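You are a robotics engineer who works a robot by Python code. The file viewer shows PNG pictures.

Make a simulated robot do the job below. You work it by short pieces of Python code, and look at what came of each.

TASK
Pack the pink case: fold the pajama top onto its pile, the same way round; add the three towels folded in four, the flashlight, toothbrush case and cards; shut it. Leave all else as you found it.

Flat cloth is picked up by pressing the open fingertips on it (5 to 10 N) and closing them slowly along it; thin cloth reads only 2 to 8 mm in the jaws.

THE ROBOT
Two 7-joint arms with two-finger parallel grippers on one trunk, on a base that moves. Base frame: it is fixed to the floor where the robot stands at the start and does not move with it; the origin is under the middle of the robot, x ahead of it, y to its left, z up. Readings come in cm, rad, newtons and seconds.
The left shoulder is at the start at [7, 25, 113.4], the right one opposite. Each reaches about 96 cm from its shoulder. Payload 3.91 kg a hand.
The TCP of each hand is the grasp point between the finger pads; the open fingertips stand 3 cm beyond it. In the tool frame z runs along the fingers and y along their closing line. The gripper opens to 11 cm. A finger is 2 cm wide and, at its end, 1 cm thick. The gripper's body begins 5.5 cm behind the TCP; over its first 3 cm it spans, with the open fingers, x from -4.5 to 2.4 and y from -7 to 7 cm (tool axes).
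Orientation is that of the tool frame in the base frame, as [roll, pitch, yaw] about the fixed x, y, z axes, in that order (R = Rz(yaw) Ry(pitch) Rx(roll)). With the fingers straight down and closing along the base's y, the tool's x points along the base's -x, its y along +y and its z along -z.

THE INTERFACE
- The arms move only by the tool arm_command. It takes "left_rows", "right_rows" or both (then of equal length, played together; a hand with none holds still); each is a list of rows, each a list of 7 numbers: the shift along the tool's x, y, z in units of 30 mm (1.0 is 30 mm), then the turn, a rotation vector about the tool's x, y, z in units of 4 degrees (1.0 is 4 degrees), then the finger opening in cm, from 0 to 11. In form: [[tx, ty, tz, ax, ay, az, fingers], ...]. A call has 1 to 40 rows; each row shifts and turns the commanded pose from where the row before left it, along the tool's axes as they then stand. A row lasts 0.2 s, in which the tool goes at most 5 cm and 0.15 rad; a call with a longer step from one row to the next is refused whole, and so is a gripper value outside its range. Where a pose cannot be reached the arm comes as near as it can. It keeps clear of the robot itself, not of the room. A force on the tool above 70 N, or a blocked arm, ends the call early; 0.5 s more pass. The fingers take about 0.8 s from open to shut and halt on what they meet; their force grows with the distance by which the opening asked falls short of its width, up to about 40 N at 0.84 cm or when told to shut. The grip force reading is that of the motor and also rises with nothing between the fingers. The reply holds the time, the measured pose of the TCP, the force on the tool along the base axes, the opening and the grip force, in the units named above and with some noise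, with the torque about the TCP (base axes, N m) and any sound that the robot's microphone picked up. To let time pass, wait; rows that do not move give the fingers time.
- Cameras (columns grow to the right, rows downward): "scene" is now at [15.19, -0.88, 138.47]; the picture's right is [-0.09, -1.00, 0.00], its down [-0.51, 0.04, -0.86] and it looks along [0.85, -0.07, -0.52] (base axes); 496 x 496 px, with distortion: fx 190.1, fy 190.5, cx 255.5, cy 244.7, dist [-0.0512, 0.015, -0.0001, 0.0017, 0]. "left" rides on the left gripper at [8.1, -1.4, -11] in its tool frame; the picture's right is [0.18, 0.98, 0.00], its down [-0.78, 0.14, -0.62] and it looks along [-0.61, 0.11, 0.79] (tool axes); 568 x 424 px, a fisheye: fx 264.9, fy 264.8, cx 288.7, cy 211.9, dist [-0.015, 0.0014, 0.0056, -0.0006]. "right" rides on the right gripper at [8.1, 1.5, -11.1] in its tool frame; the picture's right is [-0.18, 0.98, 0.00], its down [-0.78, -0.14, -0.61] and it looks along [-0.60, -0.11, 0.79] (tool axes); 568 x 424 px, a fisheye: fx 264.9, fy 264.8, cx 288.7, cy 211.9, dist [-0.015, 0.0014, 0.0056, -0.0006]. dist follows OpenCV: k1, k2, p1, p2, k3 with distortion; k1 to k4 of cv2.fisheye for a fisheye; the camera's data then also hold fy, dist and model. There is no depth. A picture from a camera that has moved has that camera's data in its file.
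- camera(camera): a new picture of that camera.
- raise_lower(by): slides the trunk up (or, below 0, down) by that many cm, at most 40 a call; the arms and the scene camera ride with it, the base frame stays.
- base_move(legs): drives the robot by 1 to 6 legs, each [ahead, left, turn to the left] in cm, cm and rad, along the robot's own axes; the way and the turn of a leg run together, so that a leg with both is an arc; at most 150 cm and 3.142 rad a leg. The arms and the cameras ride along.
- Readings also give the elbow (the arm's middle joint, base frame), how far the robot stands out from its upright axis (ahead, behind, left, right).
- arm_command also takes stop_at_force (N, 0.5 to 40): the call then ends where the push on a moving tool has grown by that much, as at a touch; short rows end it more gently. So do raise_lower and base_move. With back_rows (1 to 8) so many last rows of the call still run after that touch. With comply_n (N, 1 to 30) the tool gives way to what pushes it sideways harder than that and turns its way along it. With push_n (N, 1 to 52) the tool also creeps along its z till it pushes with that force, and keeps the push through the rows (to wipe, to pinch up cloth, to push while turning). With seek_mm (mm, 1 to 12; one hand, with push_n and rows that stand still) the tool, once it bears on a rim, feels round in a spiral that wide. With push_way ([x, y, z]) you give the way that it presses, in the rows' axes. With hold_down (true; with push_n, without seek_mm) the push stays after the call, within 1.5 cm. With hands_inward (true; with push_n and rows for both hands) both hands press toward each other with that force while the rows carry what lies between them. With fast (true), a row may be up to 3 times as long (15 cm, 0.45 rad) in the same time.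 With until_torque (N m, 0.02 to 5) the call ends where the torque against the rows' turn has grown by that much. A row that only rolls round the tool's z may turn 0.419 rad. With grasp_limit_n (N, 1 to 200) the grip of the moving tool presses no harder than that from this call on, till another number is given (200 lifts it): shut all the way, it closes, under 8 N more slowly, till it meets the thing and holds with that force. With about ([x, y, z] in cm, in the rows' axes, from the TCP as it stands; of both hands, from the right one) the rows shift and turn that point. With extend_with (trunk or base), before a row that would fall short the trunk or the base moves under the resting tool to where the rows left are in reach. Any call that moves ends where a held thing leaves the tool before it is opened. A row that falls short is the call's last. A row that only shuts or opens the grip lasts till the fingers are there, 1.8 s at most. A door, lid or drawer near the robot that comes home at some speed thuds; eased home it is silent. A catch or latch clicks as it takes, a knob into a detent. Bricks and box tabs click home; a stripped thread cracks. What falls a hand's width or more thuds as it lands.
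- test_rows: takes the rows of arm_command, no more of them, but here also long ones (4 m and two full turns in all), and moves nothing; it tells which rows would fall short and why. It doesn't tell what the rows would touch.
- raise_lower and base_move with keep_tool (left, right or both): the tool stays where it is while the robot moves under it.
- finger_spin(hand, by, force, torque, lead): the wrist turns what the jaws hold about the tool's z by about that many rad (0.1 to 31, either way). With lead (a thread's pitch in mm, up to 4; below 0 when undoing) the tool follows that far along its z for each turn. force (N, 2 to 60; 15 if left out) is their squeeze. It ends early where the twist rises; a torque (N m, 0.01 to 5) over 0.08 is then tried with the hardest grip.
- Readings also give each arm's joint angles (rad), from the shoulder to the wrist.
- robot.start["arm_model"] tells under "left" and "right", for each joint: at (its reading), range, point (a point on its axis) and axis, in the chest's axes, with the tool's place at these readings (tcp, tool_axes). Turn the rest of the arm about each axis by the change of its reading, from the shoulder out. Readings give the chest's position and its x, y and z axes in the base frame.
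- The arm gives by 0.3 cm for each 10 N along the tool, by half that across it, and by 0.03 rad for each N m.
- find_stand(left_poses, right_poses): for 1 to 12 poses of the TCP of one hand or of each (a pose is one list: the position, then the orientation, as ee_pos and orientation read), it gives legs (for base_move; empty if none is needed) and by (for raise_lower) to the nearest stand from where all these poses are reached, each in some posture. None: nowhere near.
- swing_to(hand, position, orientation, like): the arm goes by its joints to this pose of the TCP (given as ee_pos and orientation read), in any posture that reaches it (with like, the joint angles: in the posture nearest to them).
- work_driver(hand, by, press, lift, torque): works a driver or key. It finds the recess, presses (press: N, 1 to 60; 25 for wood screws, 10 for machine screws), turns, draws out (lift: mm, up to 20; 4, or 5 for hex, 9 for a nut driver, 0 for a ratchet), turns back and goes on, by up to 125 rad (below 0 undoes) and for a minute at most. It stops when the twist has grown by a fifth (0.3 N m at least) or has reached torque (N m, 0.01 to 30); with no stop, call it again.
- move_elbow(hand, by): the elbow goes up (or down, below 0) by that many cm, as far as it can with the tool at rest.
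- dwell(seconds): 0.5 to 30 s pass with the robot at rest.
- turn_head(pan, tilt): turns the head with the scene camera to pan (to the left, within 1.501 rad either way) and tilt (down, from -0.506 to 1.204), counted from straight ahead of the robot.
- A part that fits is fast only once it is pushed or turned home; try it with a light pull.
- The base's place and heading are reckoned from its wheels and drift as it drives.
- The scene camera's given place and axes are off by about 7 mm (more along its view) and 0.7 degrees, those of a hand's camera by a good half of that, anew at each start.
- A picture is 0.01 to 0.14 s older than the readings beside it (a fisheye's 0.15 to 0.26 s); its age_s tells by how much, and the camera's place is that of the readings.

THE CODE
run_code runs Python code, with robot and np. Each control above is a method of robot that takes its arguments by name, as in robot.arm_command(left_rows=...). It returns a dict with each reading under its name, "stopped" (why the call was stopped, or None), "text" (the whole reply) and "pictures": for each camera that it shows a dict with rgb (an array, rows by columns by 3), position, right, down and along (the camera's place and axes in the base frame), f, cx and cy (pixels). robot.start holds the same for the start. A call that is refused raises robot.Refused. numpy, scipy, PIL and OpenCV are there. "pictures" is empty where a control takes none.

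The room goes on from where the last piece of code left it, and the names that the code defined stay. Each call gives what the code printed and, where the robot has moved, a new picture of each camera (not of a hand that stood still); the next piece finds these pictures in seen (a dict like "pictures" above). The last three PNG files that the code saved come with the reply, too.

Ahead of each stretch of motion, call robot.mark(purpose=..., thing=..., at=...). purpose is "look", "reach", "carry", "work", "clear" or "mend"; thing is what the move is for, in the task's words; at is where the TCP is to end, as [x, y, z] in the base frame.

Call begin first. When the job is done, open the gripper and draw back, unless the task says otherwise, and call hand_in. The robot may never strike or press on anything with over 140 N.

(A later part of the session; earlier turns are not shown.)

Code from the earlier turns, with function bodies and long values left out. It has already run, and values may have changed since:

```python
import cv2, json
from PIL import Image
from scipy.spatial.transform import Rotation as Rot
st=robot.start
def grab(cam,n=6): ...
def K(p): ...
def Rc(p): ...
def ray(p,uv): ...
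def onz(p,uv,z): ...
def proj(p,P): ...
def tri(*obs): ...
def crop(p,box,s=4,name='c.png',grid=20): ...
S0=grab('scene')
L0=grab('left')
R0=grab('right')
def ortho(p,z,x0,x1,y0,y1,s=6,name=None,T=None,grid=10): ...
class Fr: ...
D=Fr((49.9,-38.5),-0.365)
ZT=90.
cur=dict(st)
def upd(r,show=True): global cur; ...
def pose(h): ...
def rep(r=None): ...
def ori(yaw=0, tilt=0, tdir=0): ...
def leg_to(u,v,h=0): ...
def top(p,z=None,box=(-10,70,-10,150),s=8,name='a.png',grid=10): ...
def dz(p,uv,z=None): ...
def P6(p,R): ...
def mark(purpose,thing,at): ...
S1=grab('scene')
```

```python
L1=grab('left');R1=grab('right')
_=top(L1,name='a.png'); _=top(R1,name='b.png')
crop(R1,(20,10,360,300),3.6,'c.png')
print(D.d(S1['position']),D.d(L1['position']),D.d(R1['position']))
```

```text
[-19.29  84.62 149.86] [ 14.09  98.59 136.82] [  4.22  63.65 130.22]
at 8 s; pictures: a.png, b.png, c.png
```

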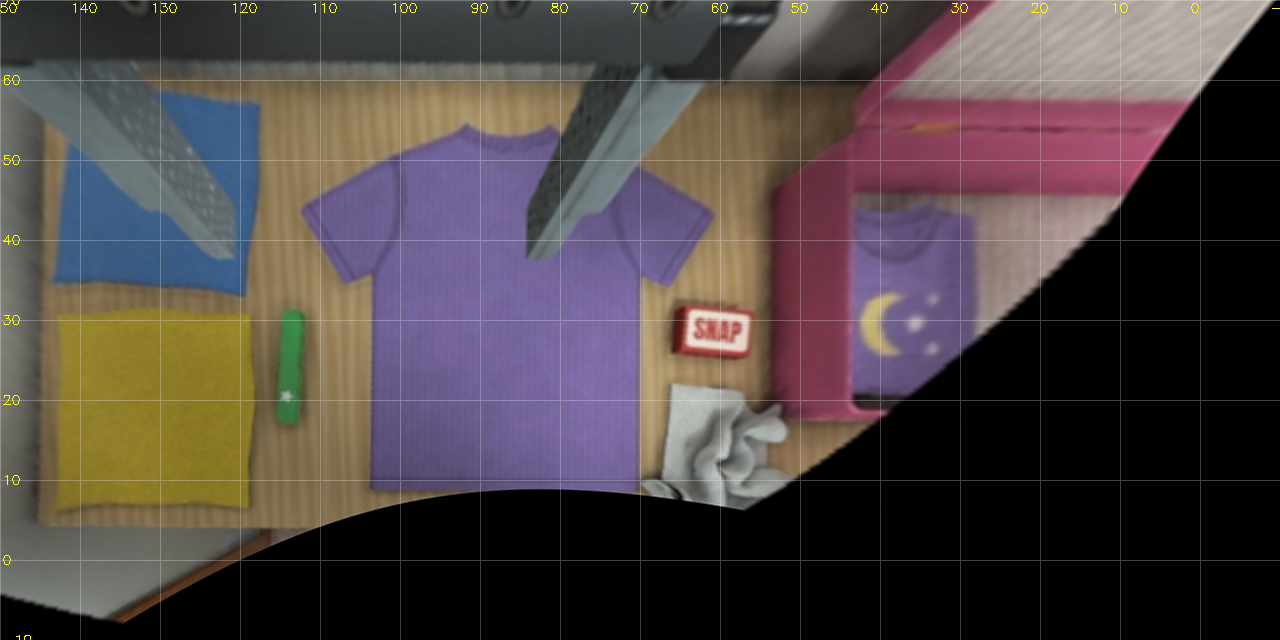

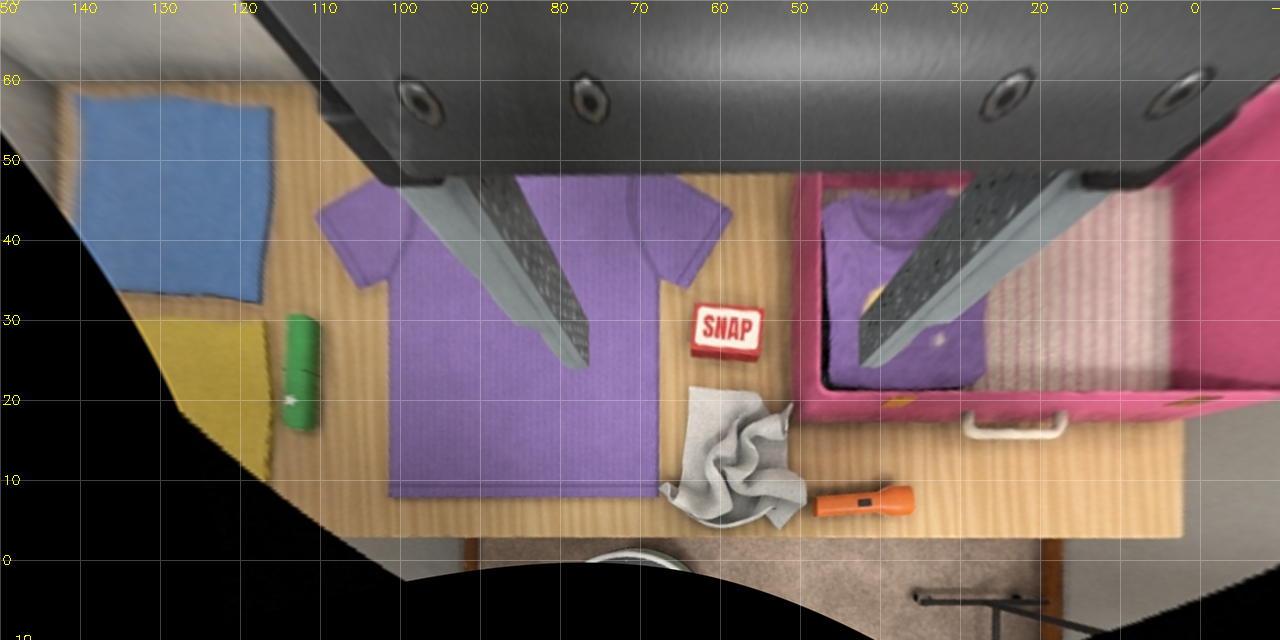

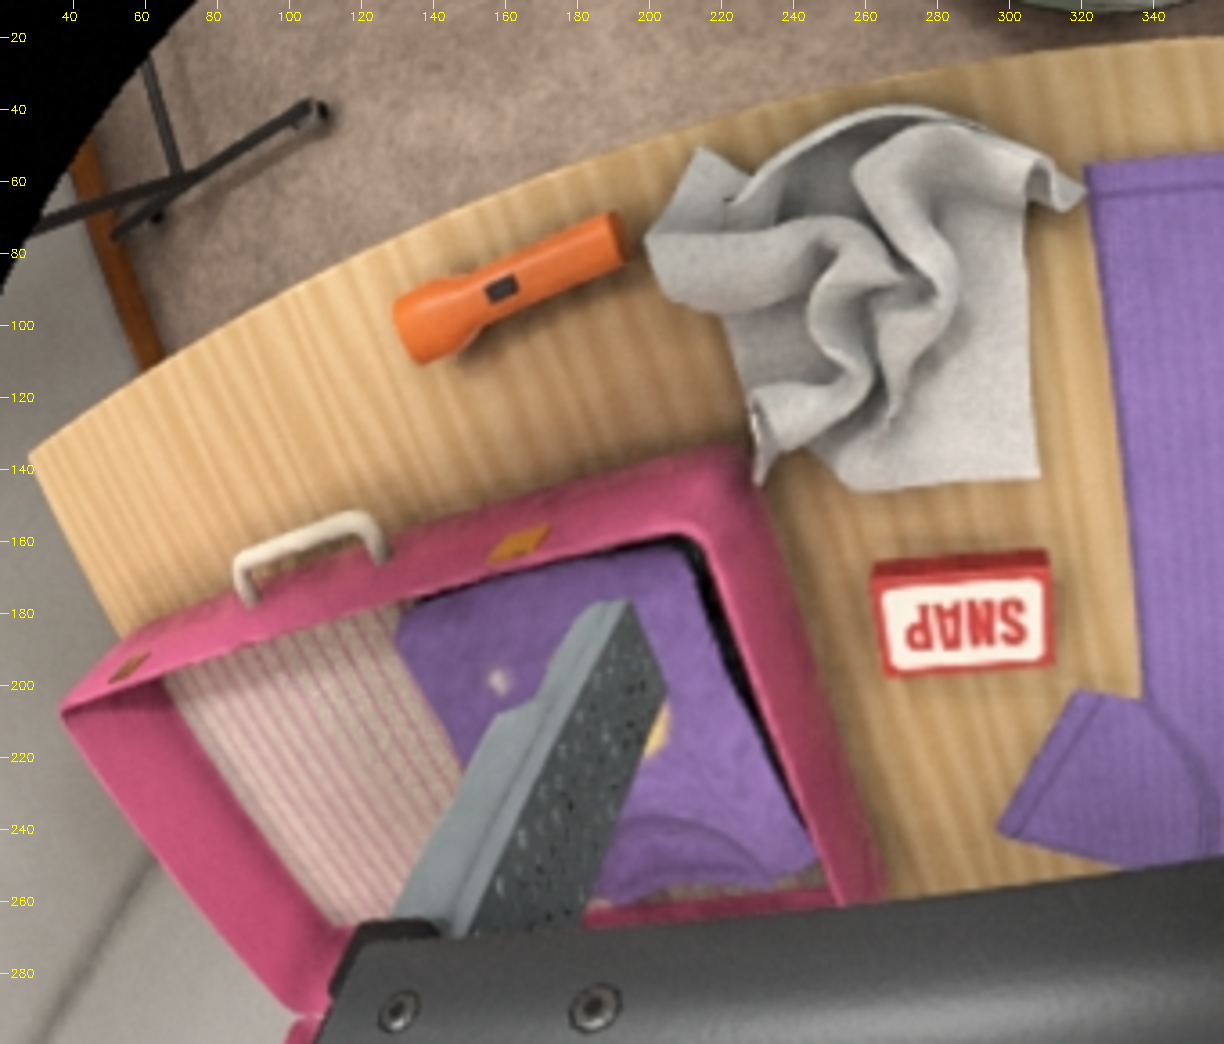

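```python
from scipy.optimize import least_squares
fe={'hemL':[(362,503),(371,490),(388,497)],'hemR':[(640,503),None,(659,497)],
'slL':[(285,212),(302,210),(315,216)],'slL2':[(331,286),(346,283),(361,290)],'apL':[(359,278),(372,273),(388,281)],
'slR':[(716,209),(714,213),(733,213)],'slR2':[(671,284),(669,287),(685,288)],'apR':[(640,276),(640,277),(660,280)],
'coL':[(456,117),(466,124),None],'coR':[(543,116),(552,126),None],'grey':[(672,387),(671,383),(690,386)],
'blNR':[(226,304),(245,297),(262,303)],'blFR':[(237,99),(259,102),(273,107)],'yNR':[(236,525),(249,508),None],'yNL':[(35,529),(56,510),None]}
cams=[S1,L1,R1]
obs=[]
for i,(k,v) in enumerate(fe.items()):
    for c,xy in enumerate(v):
        if xy: obs.append((i,c,proj(cams[c],D.b([70-xy[1]/8,150-xy[0]/8,90]))[0]))
def corr(p,e):
    q=dict(p); R=Rc(p); q['position']=np.array(p['position'])+e[:3]@R
    R2=Rot.from_rotvec(e[3:]).as_matrix().T@R
    q['right'],q['down'],q['along']=R2; return q
def res(x):
    z=x[0]; E=x[1:19].reshape(3,6); P=x[19:].reshape(-1,2); cs=[corr(cams[c],E[c]) for c in range(3)]
    r=[(proj(cs[c],D.b([*P[i],z]))[0]-uv)/0.6 for i,c,uv in obs]
    sg=np.array([[.4,.4,.7,.008,.008,.008],[.35,.35,.4,.005,.005,.005],[.35,.35,.4,.005,.005,.005]])
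    return np.r_[np.ravel(r),(E/sg).ravel()]
x0=np.r_[88,np.zeros(18),np.ravel([[70-v[0][1]/8,150-v[0][0]/8] for v in fe.values()])]
s=least_squares(res,x0); print(s.x[0],s.cost, np.sqrt(np.linalg.inv(s.jac.T@s.jac)[0,0])); E=s.x[1:19].reshape(3,6); print(E[:,:3],np.degrees(E[:,3:]))
for k,p in zip(fe,s.x[19:].reshape(-1,2)): print(k,p)
ZT=s.x[0]
CE=dict(zip(['scene','left','right'],E))
_=top(corr(S1,E[0]),name='a.png')
_=top(corr(R1,E[2]),name='b.png')
```

```text
86.91193027955174 14.887951013181976 0.6891458963445928
[[ 0.53  0.03  0.81]
 [ 0.34  0.24 -0.44]
 [ 0.07 -0.17  0.22]] [[-0.39  0.66  0.37]
 [-0.1   0.08 -0.35]
 [ 0.06 -0.08  0.21]]
hemL [  8.28 104.22]
hemR [ 8.11 68.05]
slL [ 45.88 113.73]
slL2 [ 36.08 107.76]
apL [ 37.35 104.23]
slR [45.96 58.01]
slR2 [35.96 64.29]
apR [37.19 67.89]
coL [57.71 91.62]
coR [57.56 80.1 ]
grey [22.94 63.83]
blNR [ 34.2  121.27]
blFR [ 60.46 119.55]
yNR [  5.74 120.57]
yNL [  5.38 146.41]
at 8 s; pictures: a.png, b.png
```

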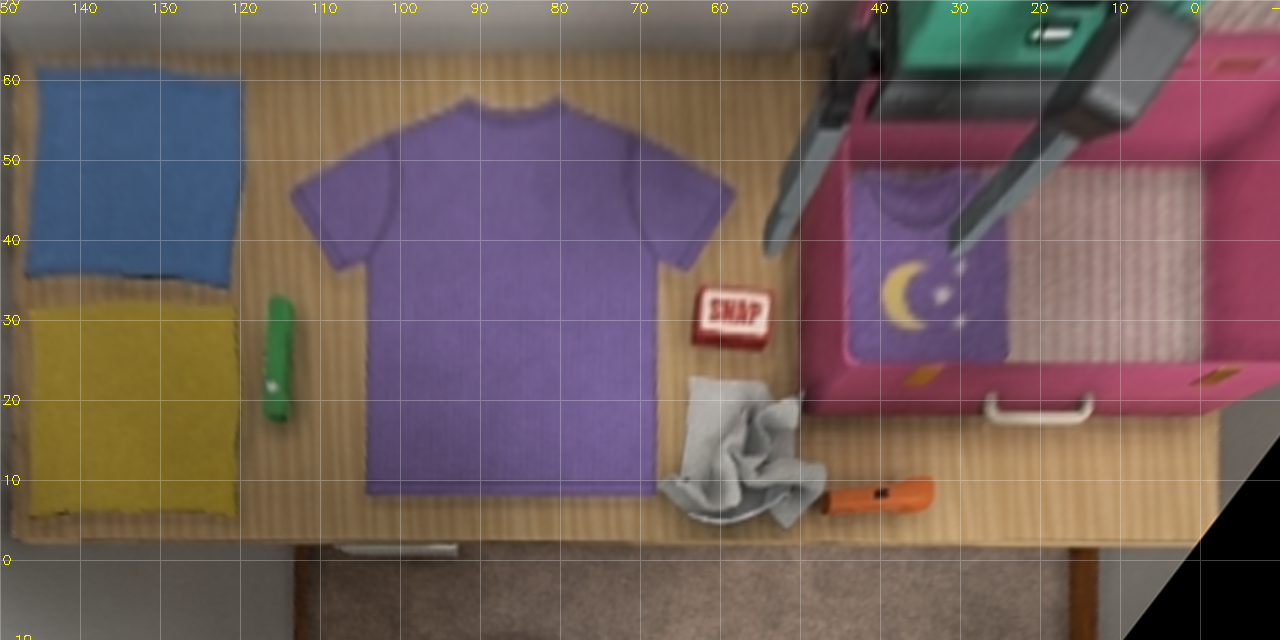

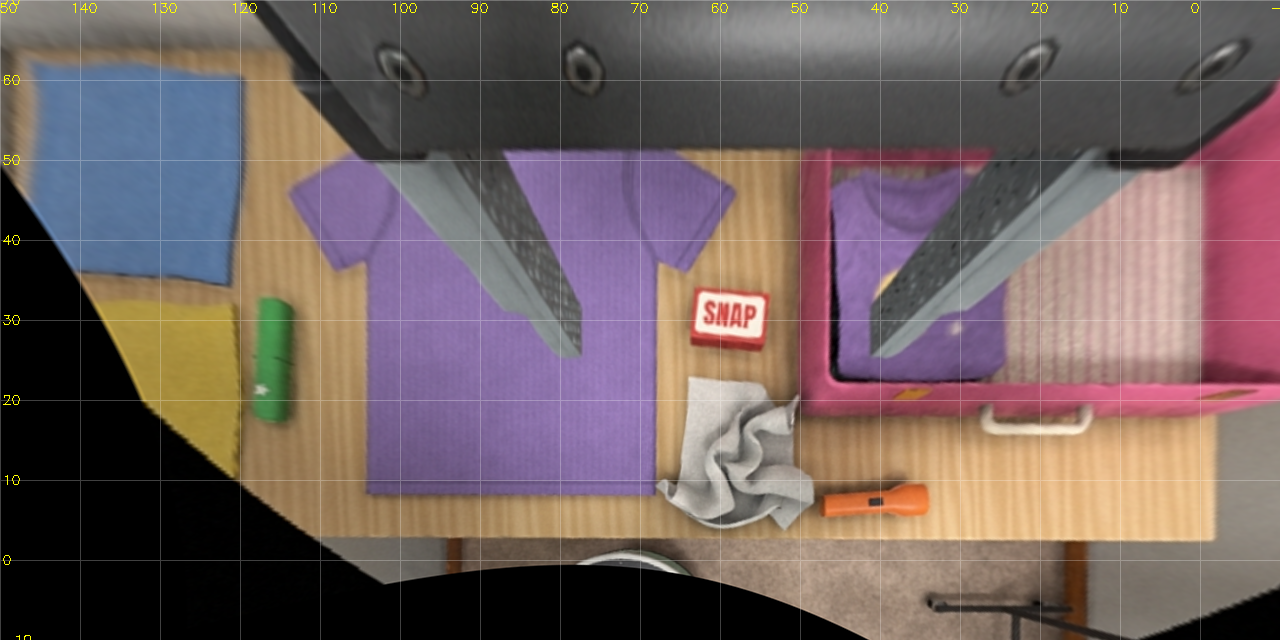

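```python
S1c,L1c,R1c=corr(S1,E[0]),corr(L1,E[1]),corr(R1,E[2])
crop(S1,(320,80,496,280),6,'a.png',10)
crop(L1,(0,40,120,320),4.5,'b.png',10)
crop(R1,(30,120,280,300),5,'c.png',10)
```

```text
at 8 s; pictures: a.png, b.png, c.png
```

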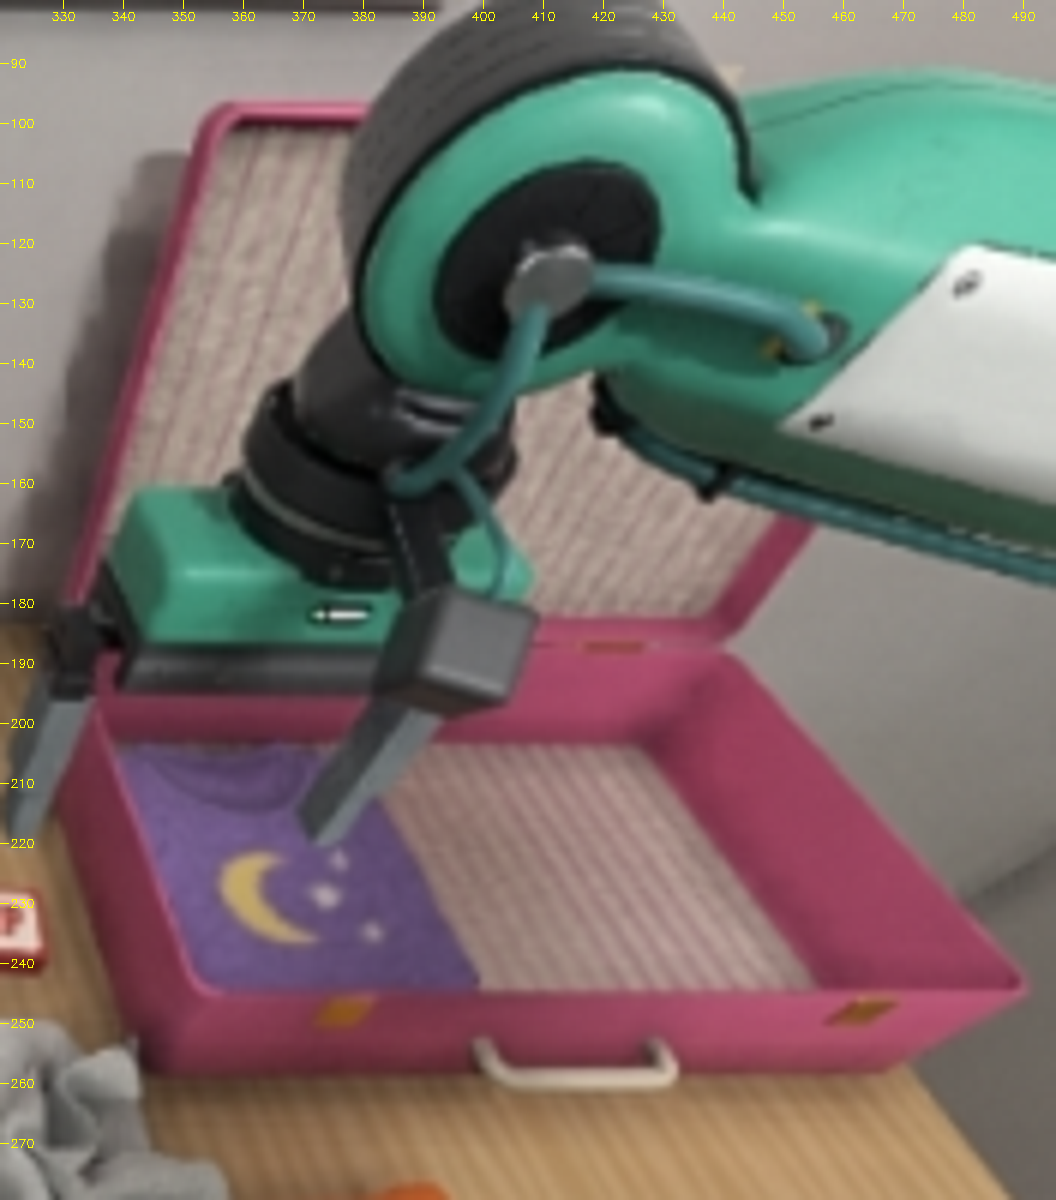

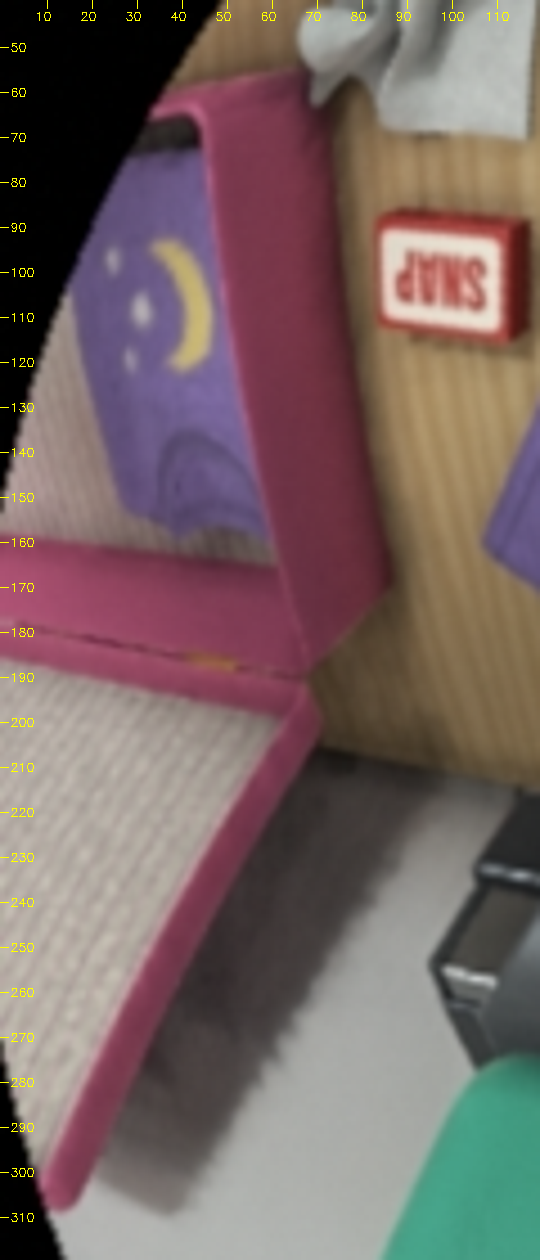

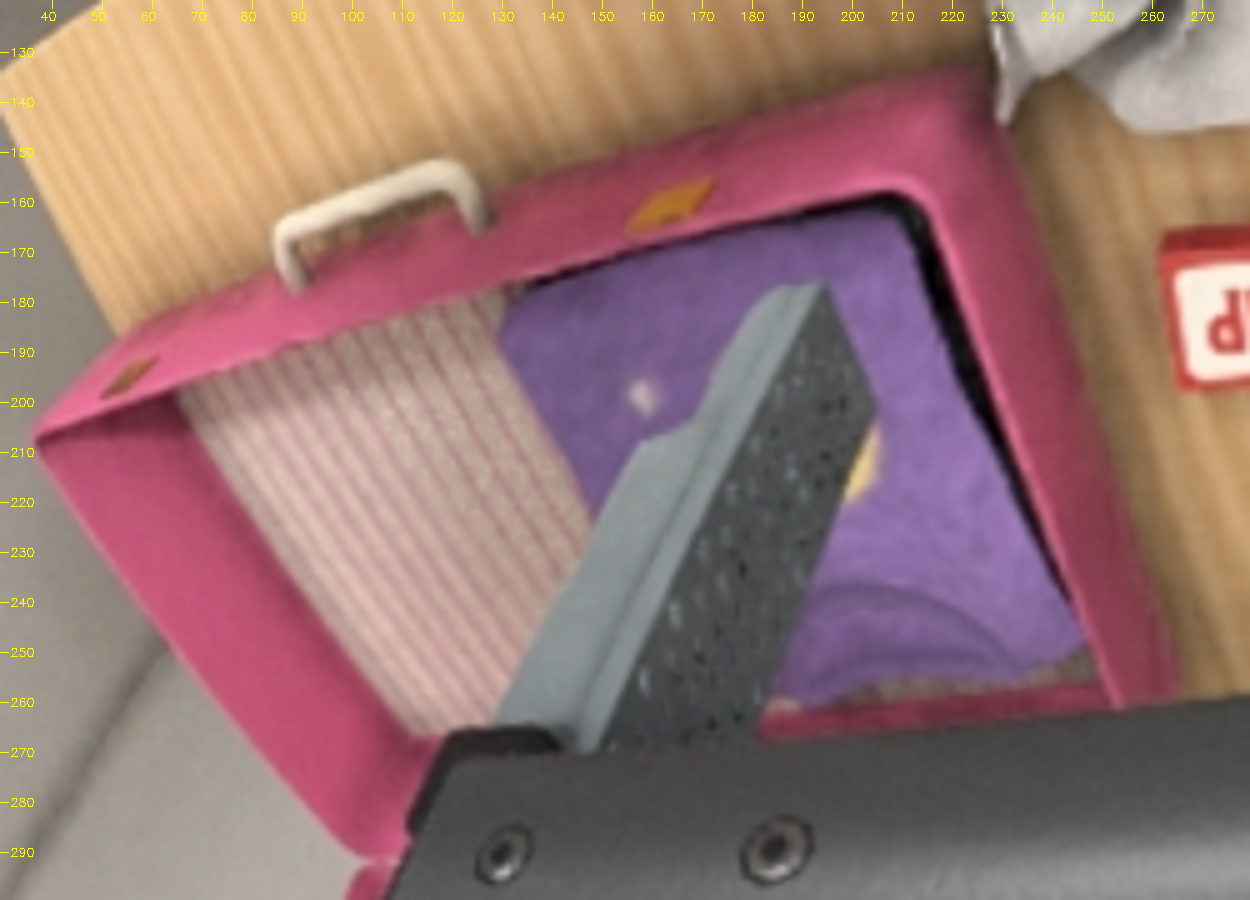

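```python
def T3(name,*o):
    X,e=tri(*o); print(name,D.d(X),e); return D.d(X)
T3('star small near',(S1c,(381.5,234.7)),(L1c,(24.5,97.5)),(R1c,(158,199)))
T3('star big',(S1c,(373.8,228.5)),(L1c,(31,108.5)))
T3('rim FL',(S1c,(353.5,244.5)),(L1c,(44,63.5)),(R1c,(213,156.5)))
T3('rim FR',(S1c,(490,244)),(R1c,(37,207)))
T3('rim BR',(S1c,(440,187.5)),(R1c,(103,291.5)))
T3('lid TL',(S1c,(356,97.5)),(L1c,(12,308)))
for z in (97.5,98.5): print('rim BL',dz(L1c,(67.5,190),z))
print('floor corners',dz(S1c,[(346,258),(467,258)]),dz(L1c,(86,170)))
_=top(R1c,89.5,box=(10,60,-10,60),s=14,name='a.png',grid=5)
_=top(L1c,89.5,box=(10,60,-10,60),s=14,name='b.png',grid=5)
```

```text
star small near [26.87 33.32 90.58] [0.13, 0.15, 0.04]
star big [30.07 35.35 90.5 ] [0.2, 0.2]
rim FL [18.42 49.87 95.95] [0.21, 0.16, 0.11]
rim FR [18.43 -0.17 96.01] [0.18, 0.18]
rim BR [52.35 -3.3  94.3 ] [0.03, 0.03]
lid TL [ 57.34  49.69 126.82] [0.12, 0.12]
rim BL [48.28 51.49 97.5 ]
rim BL [47.42 52.69 98.5 ]
floor corners [[18.49 48.67 86.91]
 [18.21 -0.52 86.91]] [49.26 49.64 86.91]
at 8 s; pictures: a.png, b.png
```

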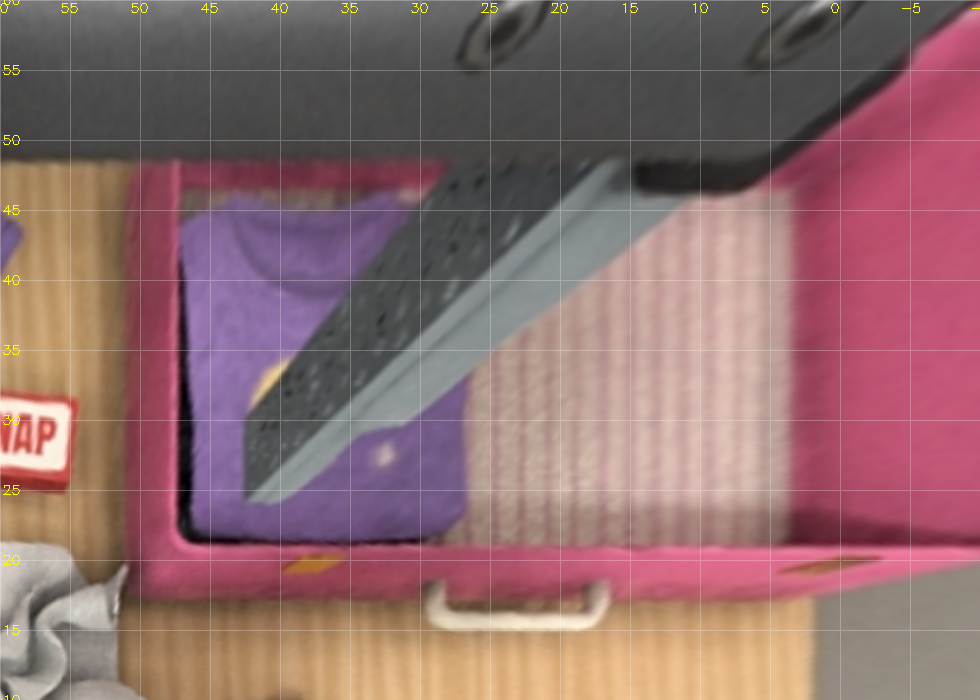

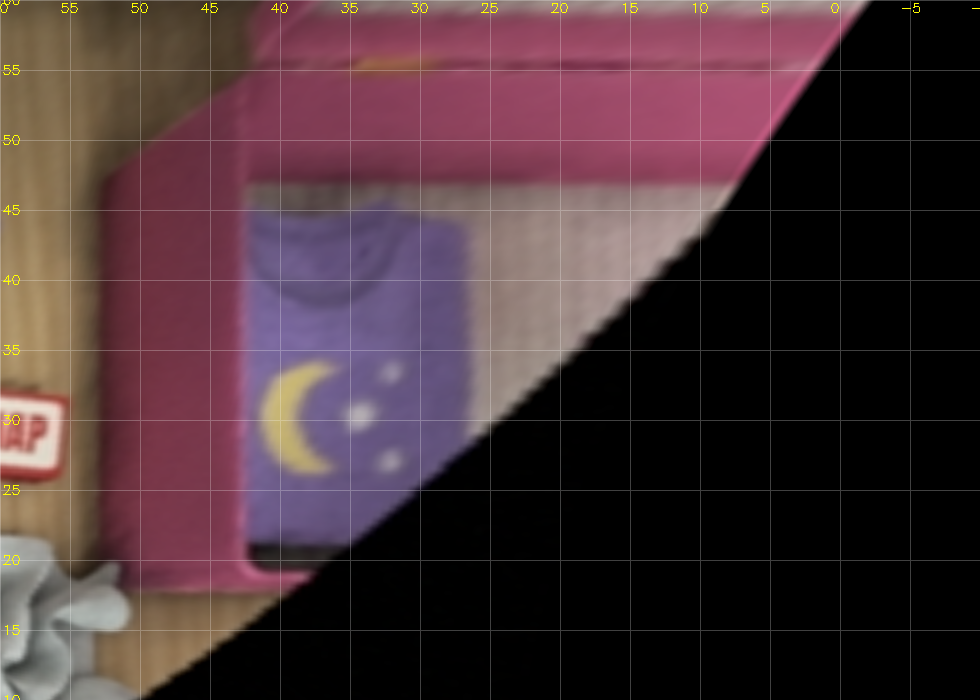

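```python
from scipy.spatial.transform import Slerp
from scipy.interpolate import PchipInterpolator
AM=st['arm_model']
def fk(h,q):
    m=AM[h]; R=np.eye(3); t=np.zeros(3); pts=[]
    for i in range(7):
        p=np.array(m['point'][i]); a=np.array(m['axis'][i]); a=a/np.linalg.norm(a); pts.append(R@p+t)
        Ri=Rot.from_rotvec(a*(q[i]-m['at'][i])).as_matrix(); t=t+R@(p-Ri@p); R=R@Ri
    return R@np.array(m['tcp'])+t,R@np.array(m['tool_axes']).T,np.array(pts)
def chest(stand=None):
    if stand is None: return D.d(cur['chest position']),D.R.T@np.array(cur['chest axes']).T
    return np.array([stand[0]+.35,stand[1],stand[3]]),Rot.from_euler('z',stand[2]).as_matrix()
def ik(h,p,R,q0,stand=None):
    c,C=chest(stand); pc=C.T@(np.array(p)-c); Rcx=C.T@R; rg=np.array(AM[h]['range']); q0=np.clip(q0,rg[:,0]+.02,rg[:,1]-.02)
    def f(q):
        a,B,_=fk(h,q); return np.r_[(a-pc),20*Rot.from_matrix(B@Rcx.T).as_rotvec(),.15*(q-q0)]
    s=least_squares(f,q0,bounds=(rg[:,0]+.01,rg[:,1]-.01)); return s.x,np.linalg.norm(s.fun[:6]),fk(h,s.x)[2]@C.T+c
def dpose(h):
    p,R=pose(h); return D.d(p),D.R.T@R
def tip(h):
    p,R=dpose(h); return p+3*R[:,2]
def W(t,R,g): return (np.array(t,float)-3*R[:,2],R,g)   # waypoint given by fingertip
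GW={'left':11.,'right':11.}
def curve(h,wps,start=None):
    p0,R0=dpose(h) if start is None else start[:2]
    P=np.array([p0]+[w[0] for w in wps]); Rs=Rot.from_matrix([R0]+[w[1] for w in wps]); G=np.array([GW[h] if start is None else start[2]]+[w[2] for w in wps],float)
    T=P+3*Rs.as_matrix()[:,:,2]
    dl=np.maximum(np.maximum(np.linalg.norm(np.diff(P,axis=0),axis=1),(Rs[:-1].inv()*Rs[1:]).magnitude()*30),.3)
    return T,Rs,G,dl
def plan(v=3.2,ease=True,n=None,start={},**hw):
    cs={h:curve(h,w,start.get(h)) for h,w in hw.items()}
    same=len({len(c[3]) for c in cs.values()})==1
    dlm=np.max([c[3] for c in cs.values()],0) if same else None
    Ltot=dlm.sum() if same else max(c[3].sum() for c in cs.values())
    N=n or int(np.ceil(Ltot/v))+(2 if ease else 0)
    while True:
        w=np.ones(N)
        if ease and N>=5: w[[0,-1]]=.35; w[[1,-2]]=.7
        s=np.r_[0,np.cumsum(w)]/w.sum(); s[-1]=1; out={}; ok=True
        for h,(T,Rs,G,dl) in cs.items():
            k=np.r_[0,np.cumsum(dlm if same else dl)]; k/=k[-1]
            Tt=PchipInterpolator(k,T)(s); Rt=Slerp(k,Rs)(s).as_matrix(); Gt=np.interp(s,k,G); Pt=Tt-3*Rt[:,:,2]
            rows=[]
            for i in range(N):
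                t=Rt[i].T@(Pt[i+1]-Pt[i]); a=Rot.from_matrix(Rt[i].T@Rt[i+1]).as_rotvec()
                if np.linalg.norm(t)>4.9 or np.linalg.norm(a)>.147: ok=False
                rows.append([*map(float,t/3),*map(float,np.degrees(a)/4),float(np.clip(Gt[i+1],0,11))])
            out[h]=dict(rows=rows,P=Pt,R=Rt)
        if ok: return out
        N+=1
def go(v=3.2,ease=True,n=None,test=False,show=True,hold=0,kw={},**hw):
    o=plan(v,ease,n,**hw); rows={h+'_rows':o[h]['rows']+[[0]*6+[o[h]['rows'][-1][6]]]*hold for h in o}
    N=len(next(iter(rows.values())))
    if test:
        print(N,'rows;',robot.test_rows(**{k:r[:40] for k,r in rows.items()})['text']); return o
    for i in range(0,N,40):
        r=upd(robot.arm_command(**{k:x[i:i+40] for k,x in rows.items()},**kw),show and i+40>=N)
        for h in o: GW[h]=rows[h+'_rows'][min(i+39,N-1)][6]
        if r['stopped']:
            if not(show and i+40>=N): rep(r)
            break
    return r
def simik(o,stand=None,q={},every=3):
    out={}
    for h in o:
        qq=np.array(q.get(h,cur[h+'_joint angles'])); L=[]
        for p,R in zip(o[h]['P'],o[h]['R']):
            qq,e,pts=ik(h,p,R,qq,stand); L.append((qq,e,pts,p))
        out[h]=L
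        for i in list(range(0,len(L)-1,every))+[len(L)-1]: print(h[0],i,L[i][3].round(0),L[i][0],'e=%.1f'%L[i][1],'el',L[i][2][3].round(0))
    if len(o)==2:
        def cl(x): return np.vstack([np.linspace(x[2][1],x[2][3],8),np.linspace(x[2][3],x[2][5],10),np.linspace(x[2][5],x[3],6)])
        print('gap',[int(np.linalg.norm(cl(a)[:,None]-cl(b)[None],axis=2).min()) for a,b in zip(out['left'],out['right'])])
    return out
def arc(p0,p1,H,R0,R1,g=0,n=8,zend=None):
    p0=np.array(p0,float);p1=np.array(p1,float); sl=Slerp([0,1],Rot.from_matrix([R0,R1])); o=[]
    for s in np.linspace(0,1,n+1)[1:]:
        a=np.pi*s; k=(1-np.cos(a))/2; k=.6*k+.4*s
        p=p0+(p1-p0)*k; p[2]+=H*np.sin(a); o.append(W(p,sl(s).as_matrix(),g))
    return o
stand=(-21,86,0,128.4)
Ra=ori(-90,20,90); Rb=ori(-90,35,-90)
stt={'left':(np.array([33,101,126.]),ori(0),11),'right':(np.array([24,63,119.]),ori(0),11)}
o=plan(start=stt,left=[W([10.7,70,97],Ra,4),W([10.7,69.3,87],Ra,4)]+arc([10.7,69.3,87],[10.7,82.5,89],4.5,Ra,Rb),
       right=[W([43.5,62.5,97],Ra,4),W([43.5,62,87],Ra,4)]+arc([43.5,62,87],[43.5,89.8,89],11,Ra,Rb))
_=simik(o,stand)
```

```text
l 0 [ 33. 101. 126.] [ 1.92  0.66 -1.59  1.81  1.89 -1.7   1.17] e=0.0 el [ 17. 134. 140.]
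l 3 [ 28.  94. 124.] [ 1.91  0.52 -1.57  1.89  1.93 -1.68  1.17] e=0.0 el [ 20. 129. 140.]
l 6 [ 21.  85. 121.] [ 1.86  0.28 -1.57  1.92  1.94 -1.65  1.13] e=0.0 el [ 23. 120. 140.]
l 9 [ 16.  78. 116.] [ 1.79  0.04 -1.61  1.88  1.89 -1.64  1.  ] e=0.0 el [ 25. 111. 137.]
l 12 [ 13.  73. 109.] [ 1.7  -0.16 -1.69  1.79  1.82 -1.63  0.78] e=0.0 el [ 25. 103. 134.]
l 15 [ 11.  70. 103.] [ 1.61 -0.3  -1.8   1.68  1.73 -1.62  0.51] e=0.0 el [ 24.  97. 129.]
l 18 [11. 68. 93.] [ 1.47 -0.38 -1.97  1.55  1.61 -1.53  0.37] e=0.0 el [ 22.  95. 124.]
l 21 [11. 70. 92.] [ 1.46 -0.29 -1.97  1.66  1.52 -1.42  0.41] e=0.0 el [ 23.  98. 123.]
l 24 [11. 73. 95.] [ 1.49 -0.09 -1.92  1.92  1.38 -1.28  0.49] e=0.0 el [ 25. 105. 125.]
l 27 [11. 78. 95.] [ 1.47  0.14 -1.93  2.14  1.17 -1.12  0.52] e=0.0 el [ 26. 115. 124.]
l 30 [11. 82. 94.] [ 1.38  0.38 -1.98  2.26  0.9  -0.92  0.49] e=0.0 el [ 23. 124. 121.]
l 33 [11. 84. 91.] [ 1.28  0.53 -2.01  2.26  0.73 -0.74  0.44] e=0.0 el [ 20. 130. 117.]
r 0 [ 24.  63. 119.] [ 1.76  0.97 -1.51  2.18 -1.35  1.69 -1.92] e=0.0 el [ 10.  29. 133.]
r 3 [ 29.  63. 119.] [ 1.74  0.93 -1.53  2.02 -1.35  1.67 -1.82] e=0.0 el [ 11.  30. 133.]
r 6 [ 35.  63. 116.] [ 1.69  0.88 -1.55  1.83 -1.35  1.6  -1.66] e=0.0 el [ 13.  32. 132.]
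r 9 [ 39.  62. 113.] [ 1.62  0.84 -1.57  1.67 -1.35  1.51 -1.48] e=0.0 el [ 14.  33. 130.]
r 12 [ 42.  62. 108.] [ 1.54  0.82 -1.59  1.57 -1.36  1.39 -1.28] e=0.0 el [ 15.  33. 128.]
r 15 [ 43.  62. 102.] [ 1.45  0.82 -1.61  1.51 -1.37  1.25 -1.05] e=0.0 el [ 15.  33. 125.]
r 18 [44. 61. 93.] [ 1.32  0.79 -1.65  1.44 -1.41  1.09 -1.01] e=0.0 el [ 15.  34. 121.]
r 21 [44. 64. 95.] [ 1.39  0.73 -1.7   1.48 -1.51  1.16 -0.86] e=0.0 el [ 17.  36. 123.]
r 24 [ 44.  71. 101.] [ 1.53  0.54 -1.75  1.5  -1.58  1.37 -0.61] e=0.0 el [ 21.  42. 127.]
r 27 [ 44.  80. 102.] [ 1.58  0.25 -1.81  1.35 -1.61  1.54 -0.46] e=0.0 el [ 25.  53. 128.]
r 30 [44. 88. 97.] [ 1.51 -0.08 -1.91  1.02 -1.65  1.66 -0.45] e=0.0 el [ 26.  66. 125.]
r 33 [44. 92. 91.] [ 1.37 -0.31 -2.02  0.67 -1.71  1.71 -0.55] e=0.0 el [ 23.  75. 120.]
gap [39, 37, 34, 31, 28, 27, 26, 26, 26, 27, 27, 26, 24, 22, 21, 20, 20, 21, 22, 23, 24, 24, 25, 25, 26, 27, 28, 28, 28, 27, 27, 25, 24, 23]
at 8 s; pictures: none, as the robot has not moved
```

```python
def look(cam='scene',n=4): return corr(grab(cam,n),CE[cam])
mark('reach','pajama top',[43.5,62,95])
upd(robot.base_move(legs=[leg_to(-21,86)]))
S2=look(); _=top(S2,name='a.png')
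o=go(test=True,left=[W([14,76,108],ori(-70,10,90),6),W([10.9,69.6,92],Ra,4)],right=[W([40,63,106],ori(-70,10,90),6),W([43.5,62,92],Ra,4)])
```

```text
t=9.7 stopped=None
 l uvz=[ 33.89 100.97 125.77] z=[ 0.  0. -1.] y=[0. 1. 0.] F=[-0.26  0.12 -0.2 ] w=10.99 g=0.1 q=[ 1.92  0.66 -1.59  1.8   1.88 -1.7   1.15] el=[ 17. 134. 140.]
 r uvz=[ 23.8   63.22 119.07] z=[ 0.  0. -1.] y=[0. 1. 0.] F=[0.15 0.16 0.1 ] w=10.99 g=0.1 q=[ 1.77  0.96 -1.5   2.2  -1.35  1.69 -1.89] el=[ 10.  29. 133.]
 base uv=[-20.9   85.96] h=-0.001 chestz=128.4 out=[60.0, 29.0, 55.0, 64.0]
20 rows; every row is in reach
at 10 s; pictures: scene, right, left, a.png
```

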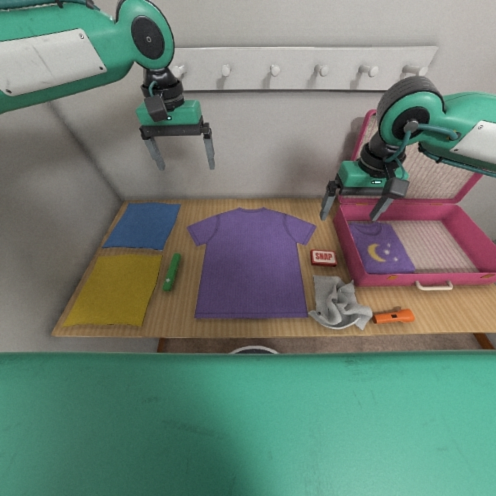

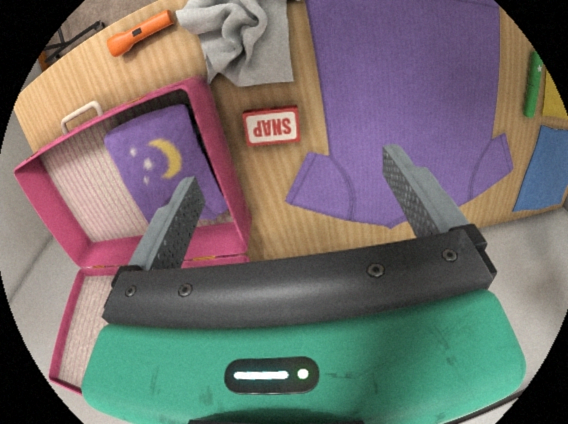

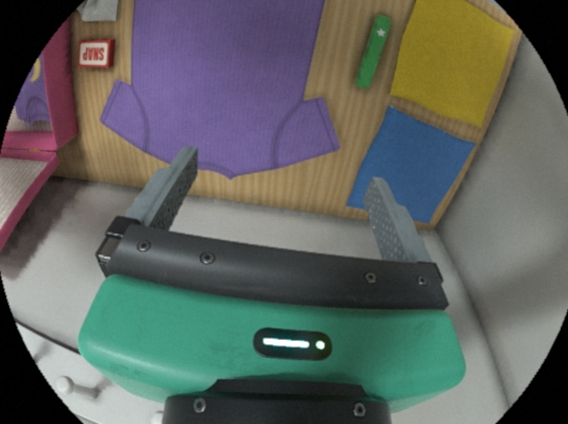

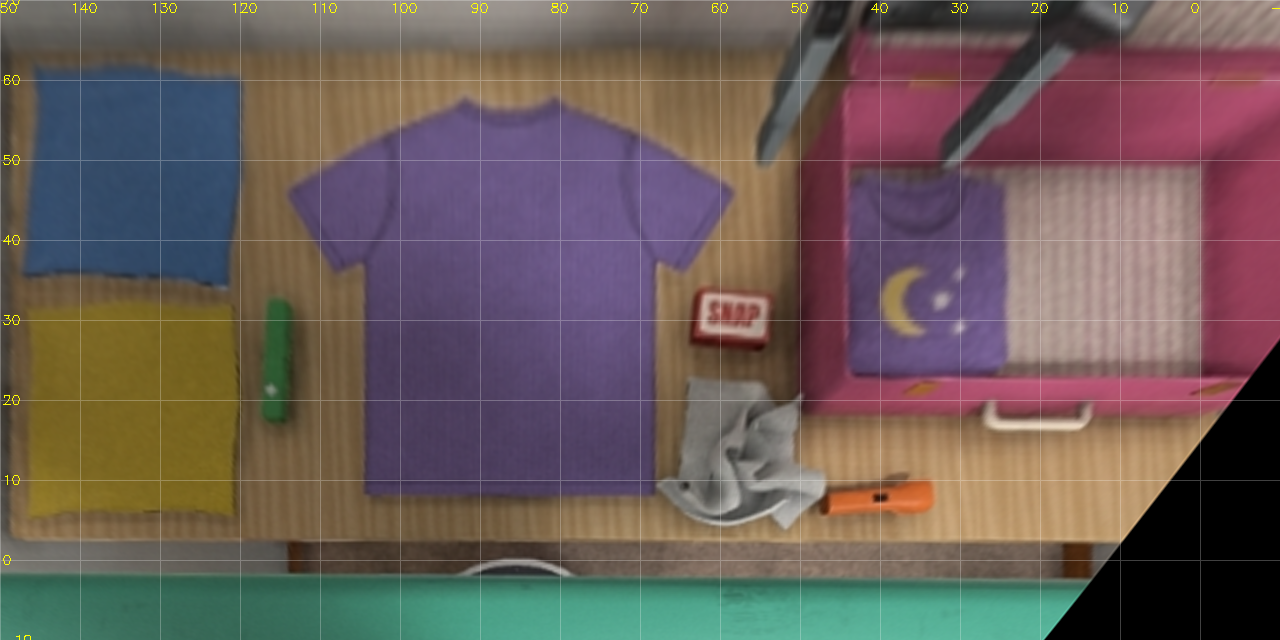

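```python
go(left=[W([15,77,107],ori(-70,10,90),6),W([11.4,69.7,91],Ra,4)],right=[W([40,63,105],ori(-70,10,90),6),W([43.5,62,91],Ra,4)])
def ov(p,pts,name,box=None,s=3,col=(255,0,0)):
    box=box or (0,0,p['rgb'].shape[1],p['rgb'].shape[0])
    im=Image.fromarray(p['rgb']).crop(box); im=np.array(im.resize((int(im.width*s),int(im.height*s)),Image.BICUBIC))
    if len(pts):
        for uv in proj(p,D.b(np.array(pts,float))):
            cv2.drawMarker(im,(int((uv[0]-box[0]+.5)*s),int((uv[1]-box[1]+.5)*s)),col,cv2.MARKER_CROSS,10,1)
    Image.fromarray(im).save(name)
L2=look('left');R2=look('right')
_=top(L2,box=(0,30,55,90),s=25,name='a.png',grid=5)
_=top(R2,box=(30,60,50,85),s=25,name='b.png',grid=5)
```

```text
t=14.7 stopped=None
 l uvz=[11.19 68.7  93.98] z=[ 0.    0.34 -0.94] y=[ 1. -0.  0.] F=[ 0.06  0.13 -0.1 ] w=4.00 g=0.1 q=[ 1.48 -0.35 -1.94  1.59  1.6  -1.56  0.38] el=[ 22.  95. 124.]
 r uvz=[43.21 61.01 94.02] z=[ 0.    0.34 -0.94] y=[ 1. -0. -0.] F=[ 0.04 -0.09  0.  ] w=4.09 g=0.1 q=[ 1.33  0.81 -1.63  1.48 -1.43  1.11 -0.98] el=[ 14.  33. 121.]
 base uv=[-20.9   85.96] h=-0.001 chestz=128.5 out=[70.0, 29.0, 32.0, 60.0]
 > left joints allow a turn about the tool's z of: [3.316, -2.618] | right joints allow a turn about the tool's z of: [4.014, -1.92]
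at 15 s; pictures: scene, right, left, a.png, b.png
```

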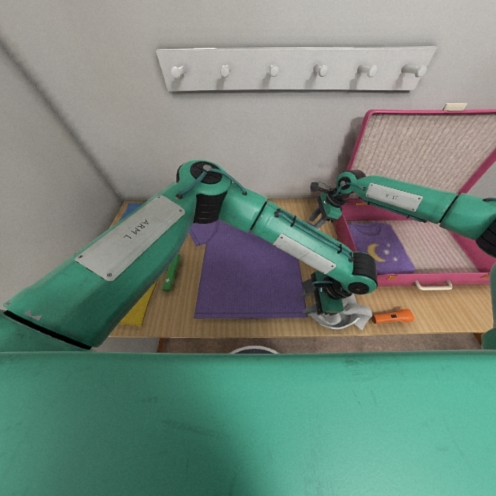

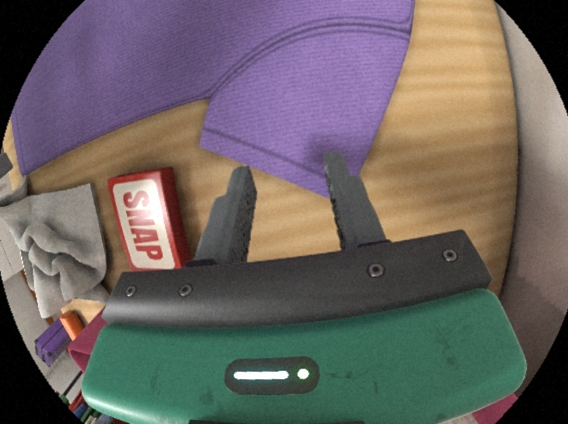

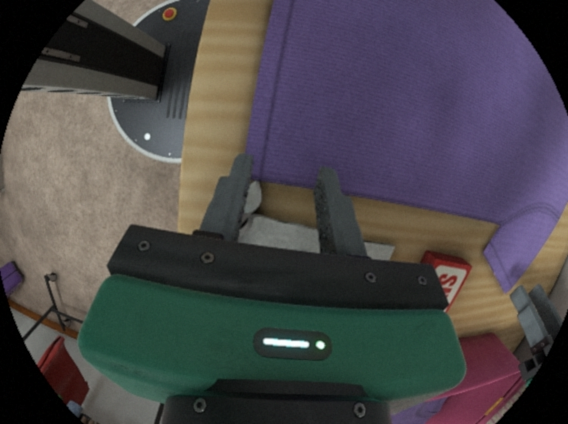

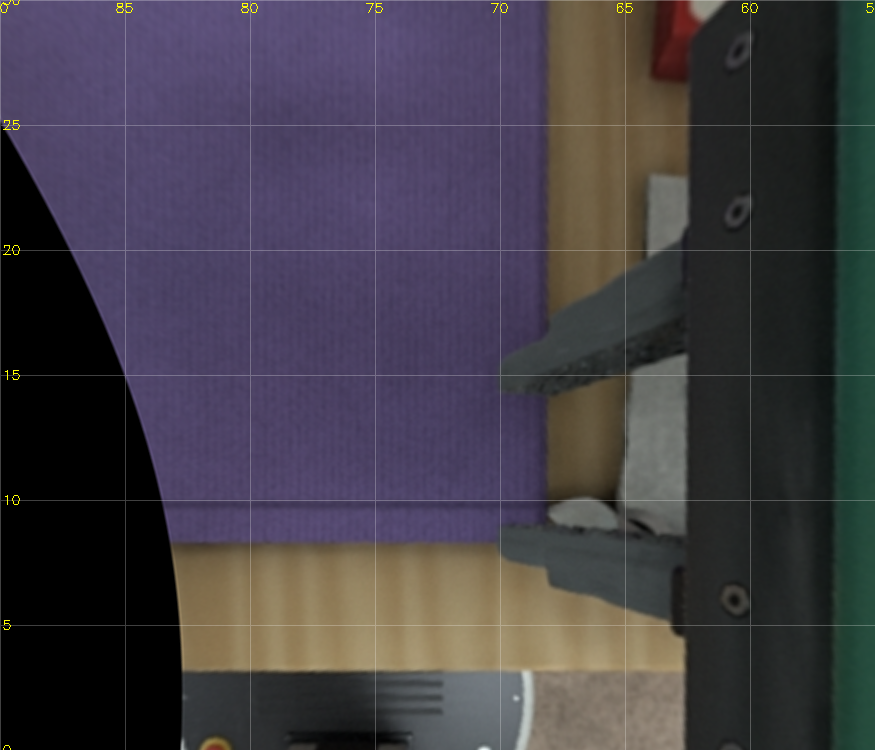

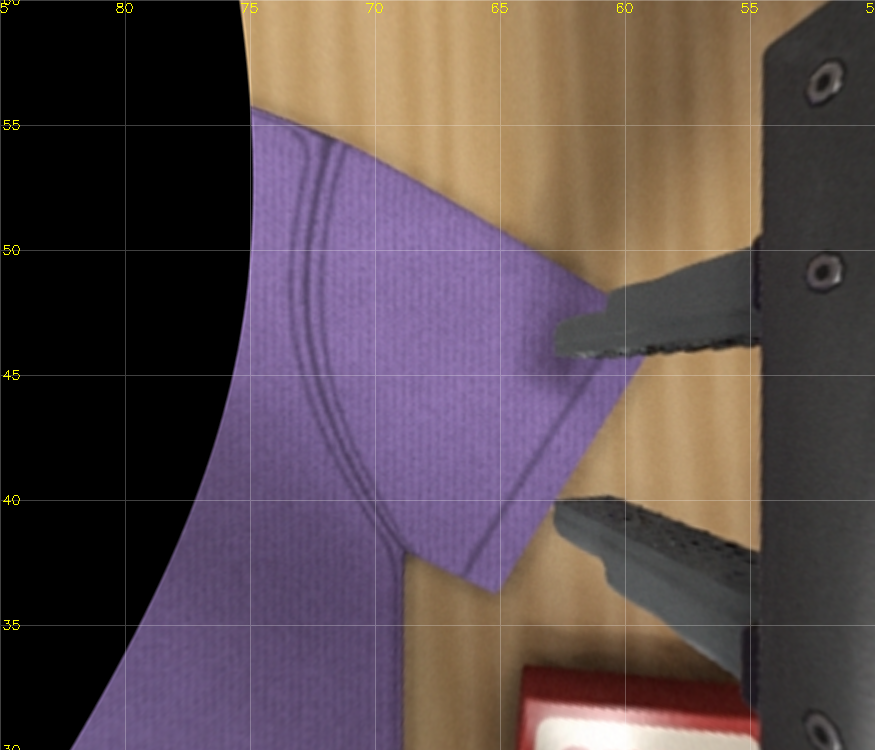

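```python
mark('reach','pajama top',[44.2,61.8,89.8])
go(v=1.5,ease=False,left=[W([11.5,69.7,88.6],Ra,4)],right=[W([44.2,62.8,88.6],Ra,4)],kw=dict(stop_at_force=4),show=False)
def press(hs,F=7,n=6,show=True):
    R=dpose(hs[0])[1]; way=[float(x) for x in R.T@np.array([0,0,-1.])]
    return upd(robot.arm_command(**{h+'_rows':[[0]*6+[GW[h]]]*n for h in hs},push_n=F,push_way=way),show)
press(['left','right'],7,8)
print(tip('left'),tip('right'))
```

```text
t=18.4 stopped=None
 l uvz=[11.47 68.65 89.7 ] z=[-0.    0.34 -0.94] y=[1.   0.01 0.  ] F=[0.02 0.22 0.4 ] w=3.98 g=0.0 q=[ 1.36 -0.35 -1.97  1.52  1.5  -1.57  0.35] el=[ 22.  96. 120.]
 r uvz=[44.32 61.76 89.65] z=[ 0.    0.35 -0.94] y=[1. 0. 0.] F=[-0.92 -0.67  8.4 ] w=3.98 g=0.1 q=[ 1.26  0.74 -1.63  1.38 -1.44  1.06 -1.03] el=[ 15.  35. 119.]
 base uv=[-20.9   85.96] h=-0.001 chestz=128.5 out=[71.0, 29.0, 32.0, 58.0]
 > left joints allow a turn about the tool's z of: [3.316, -2.793] | right joints allow a turn about the tool's z of: [4.014, -1.92]
[11.47 69.68 86.88] [44.32 62.79 86.83]
at 18 s; pictures: scene, right, left
```

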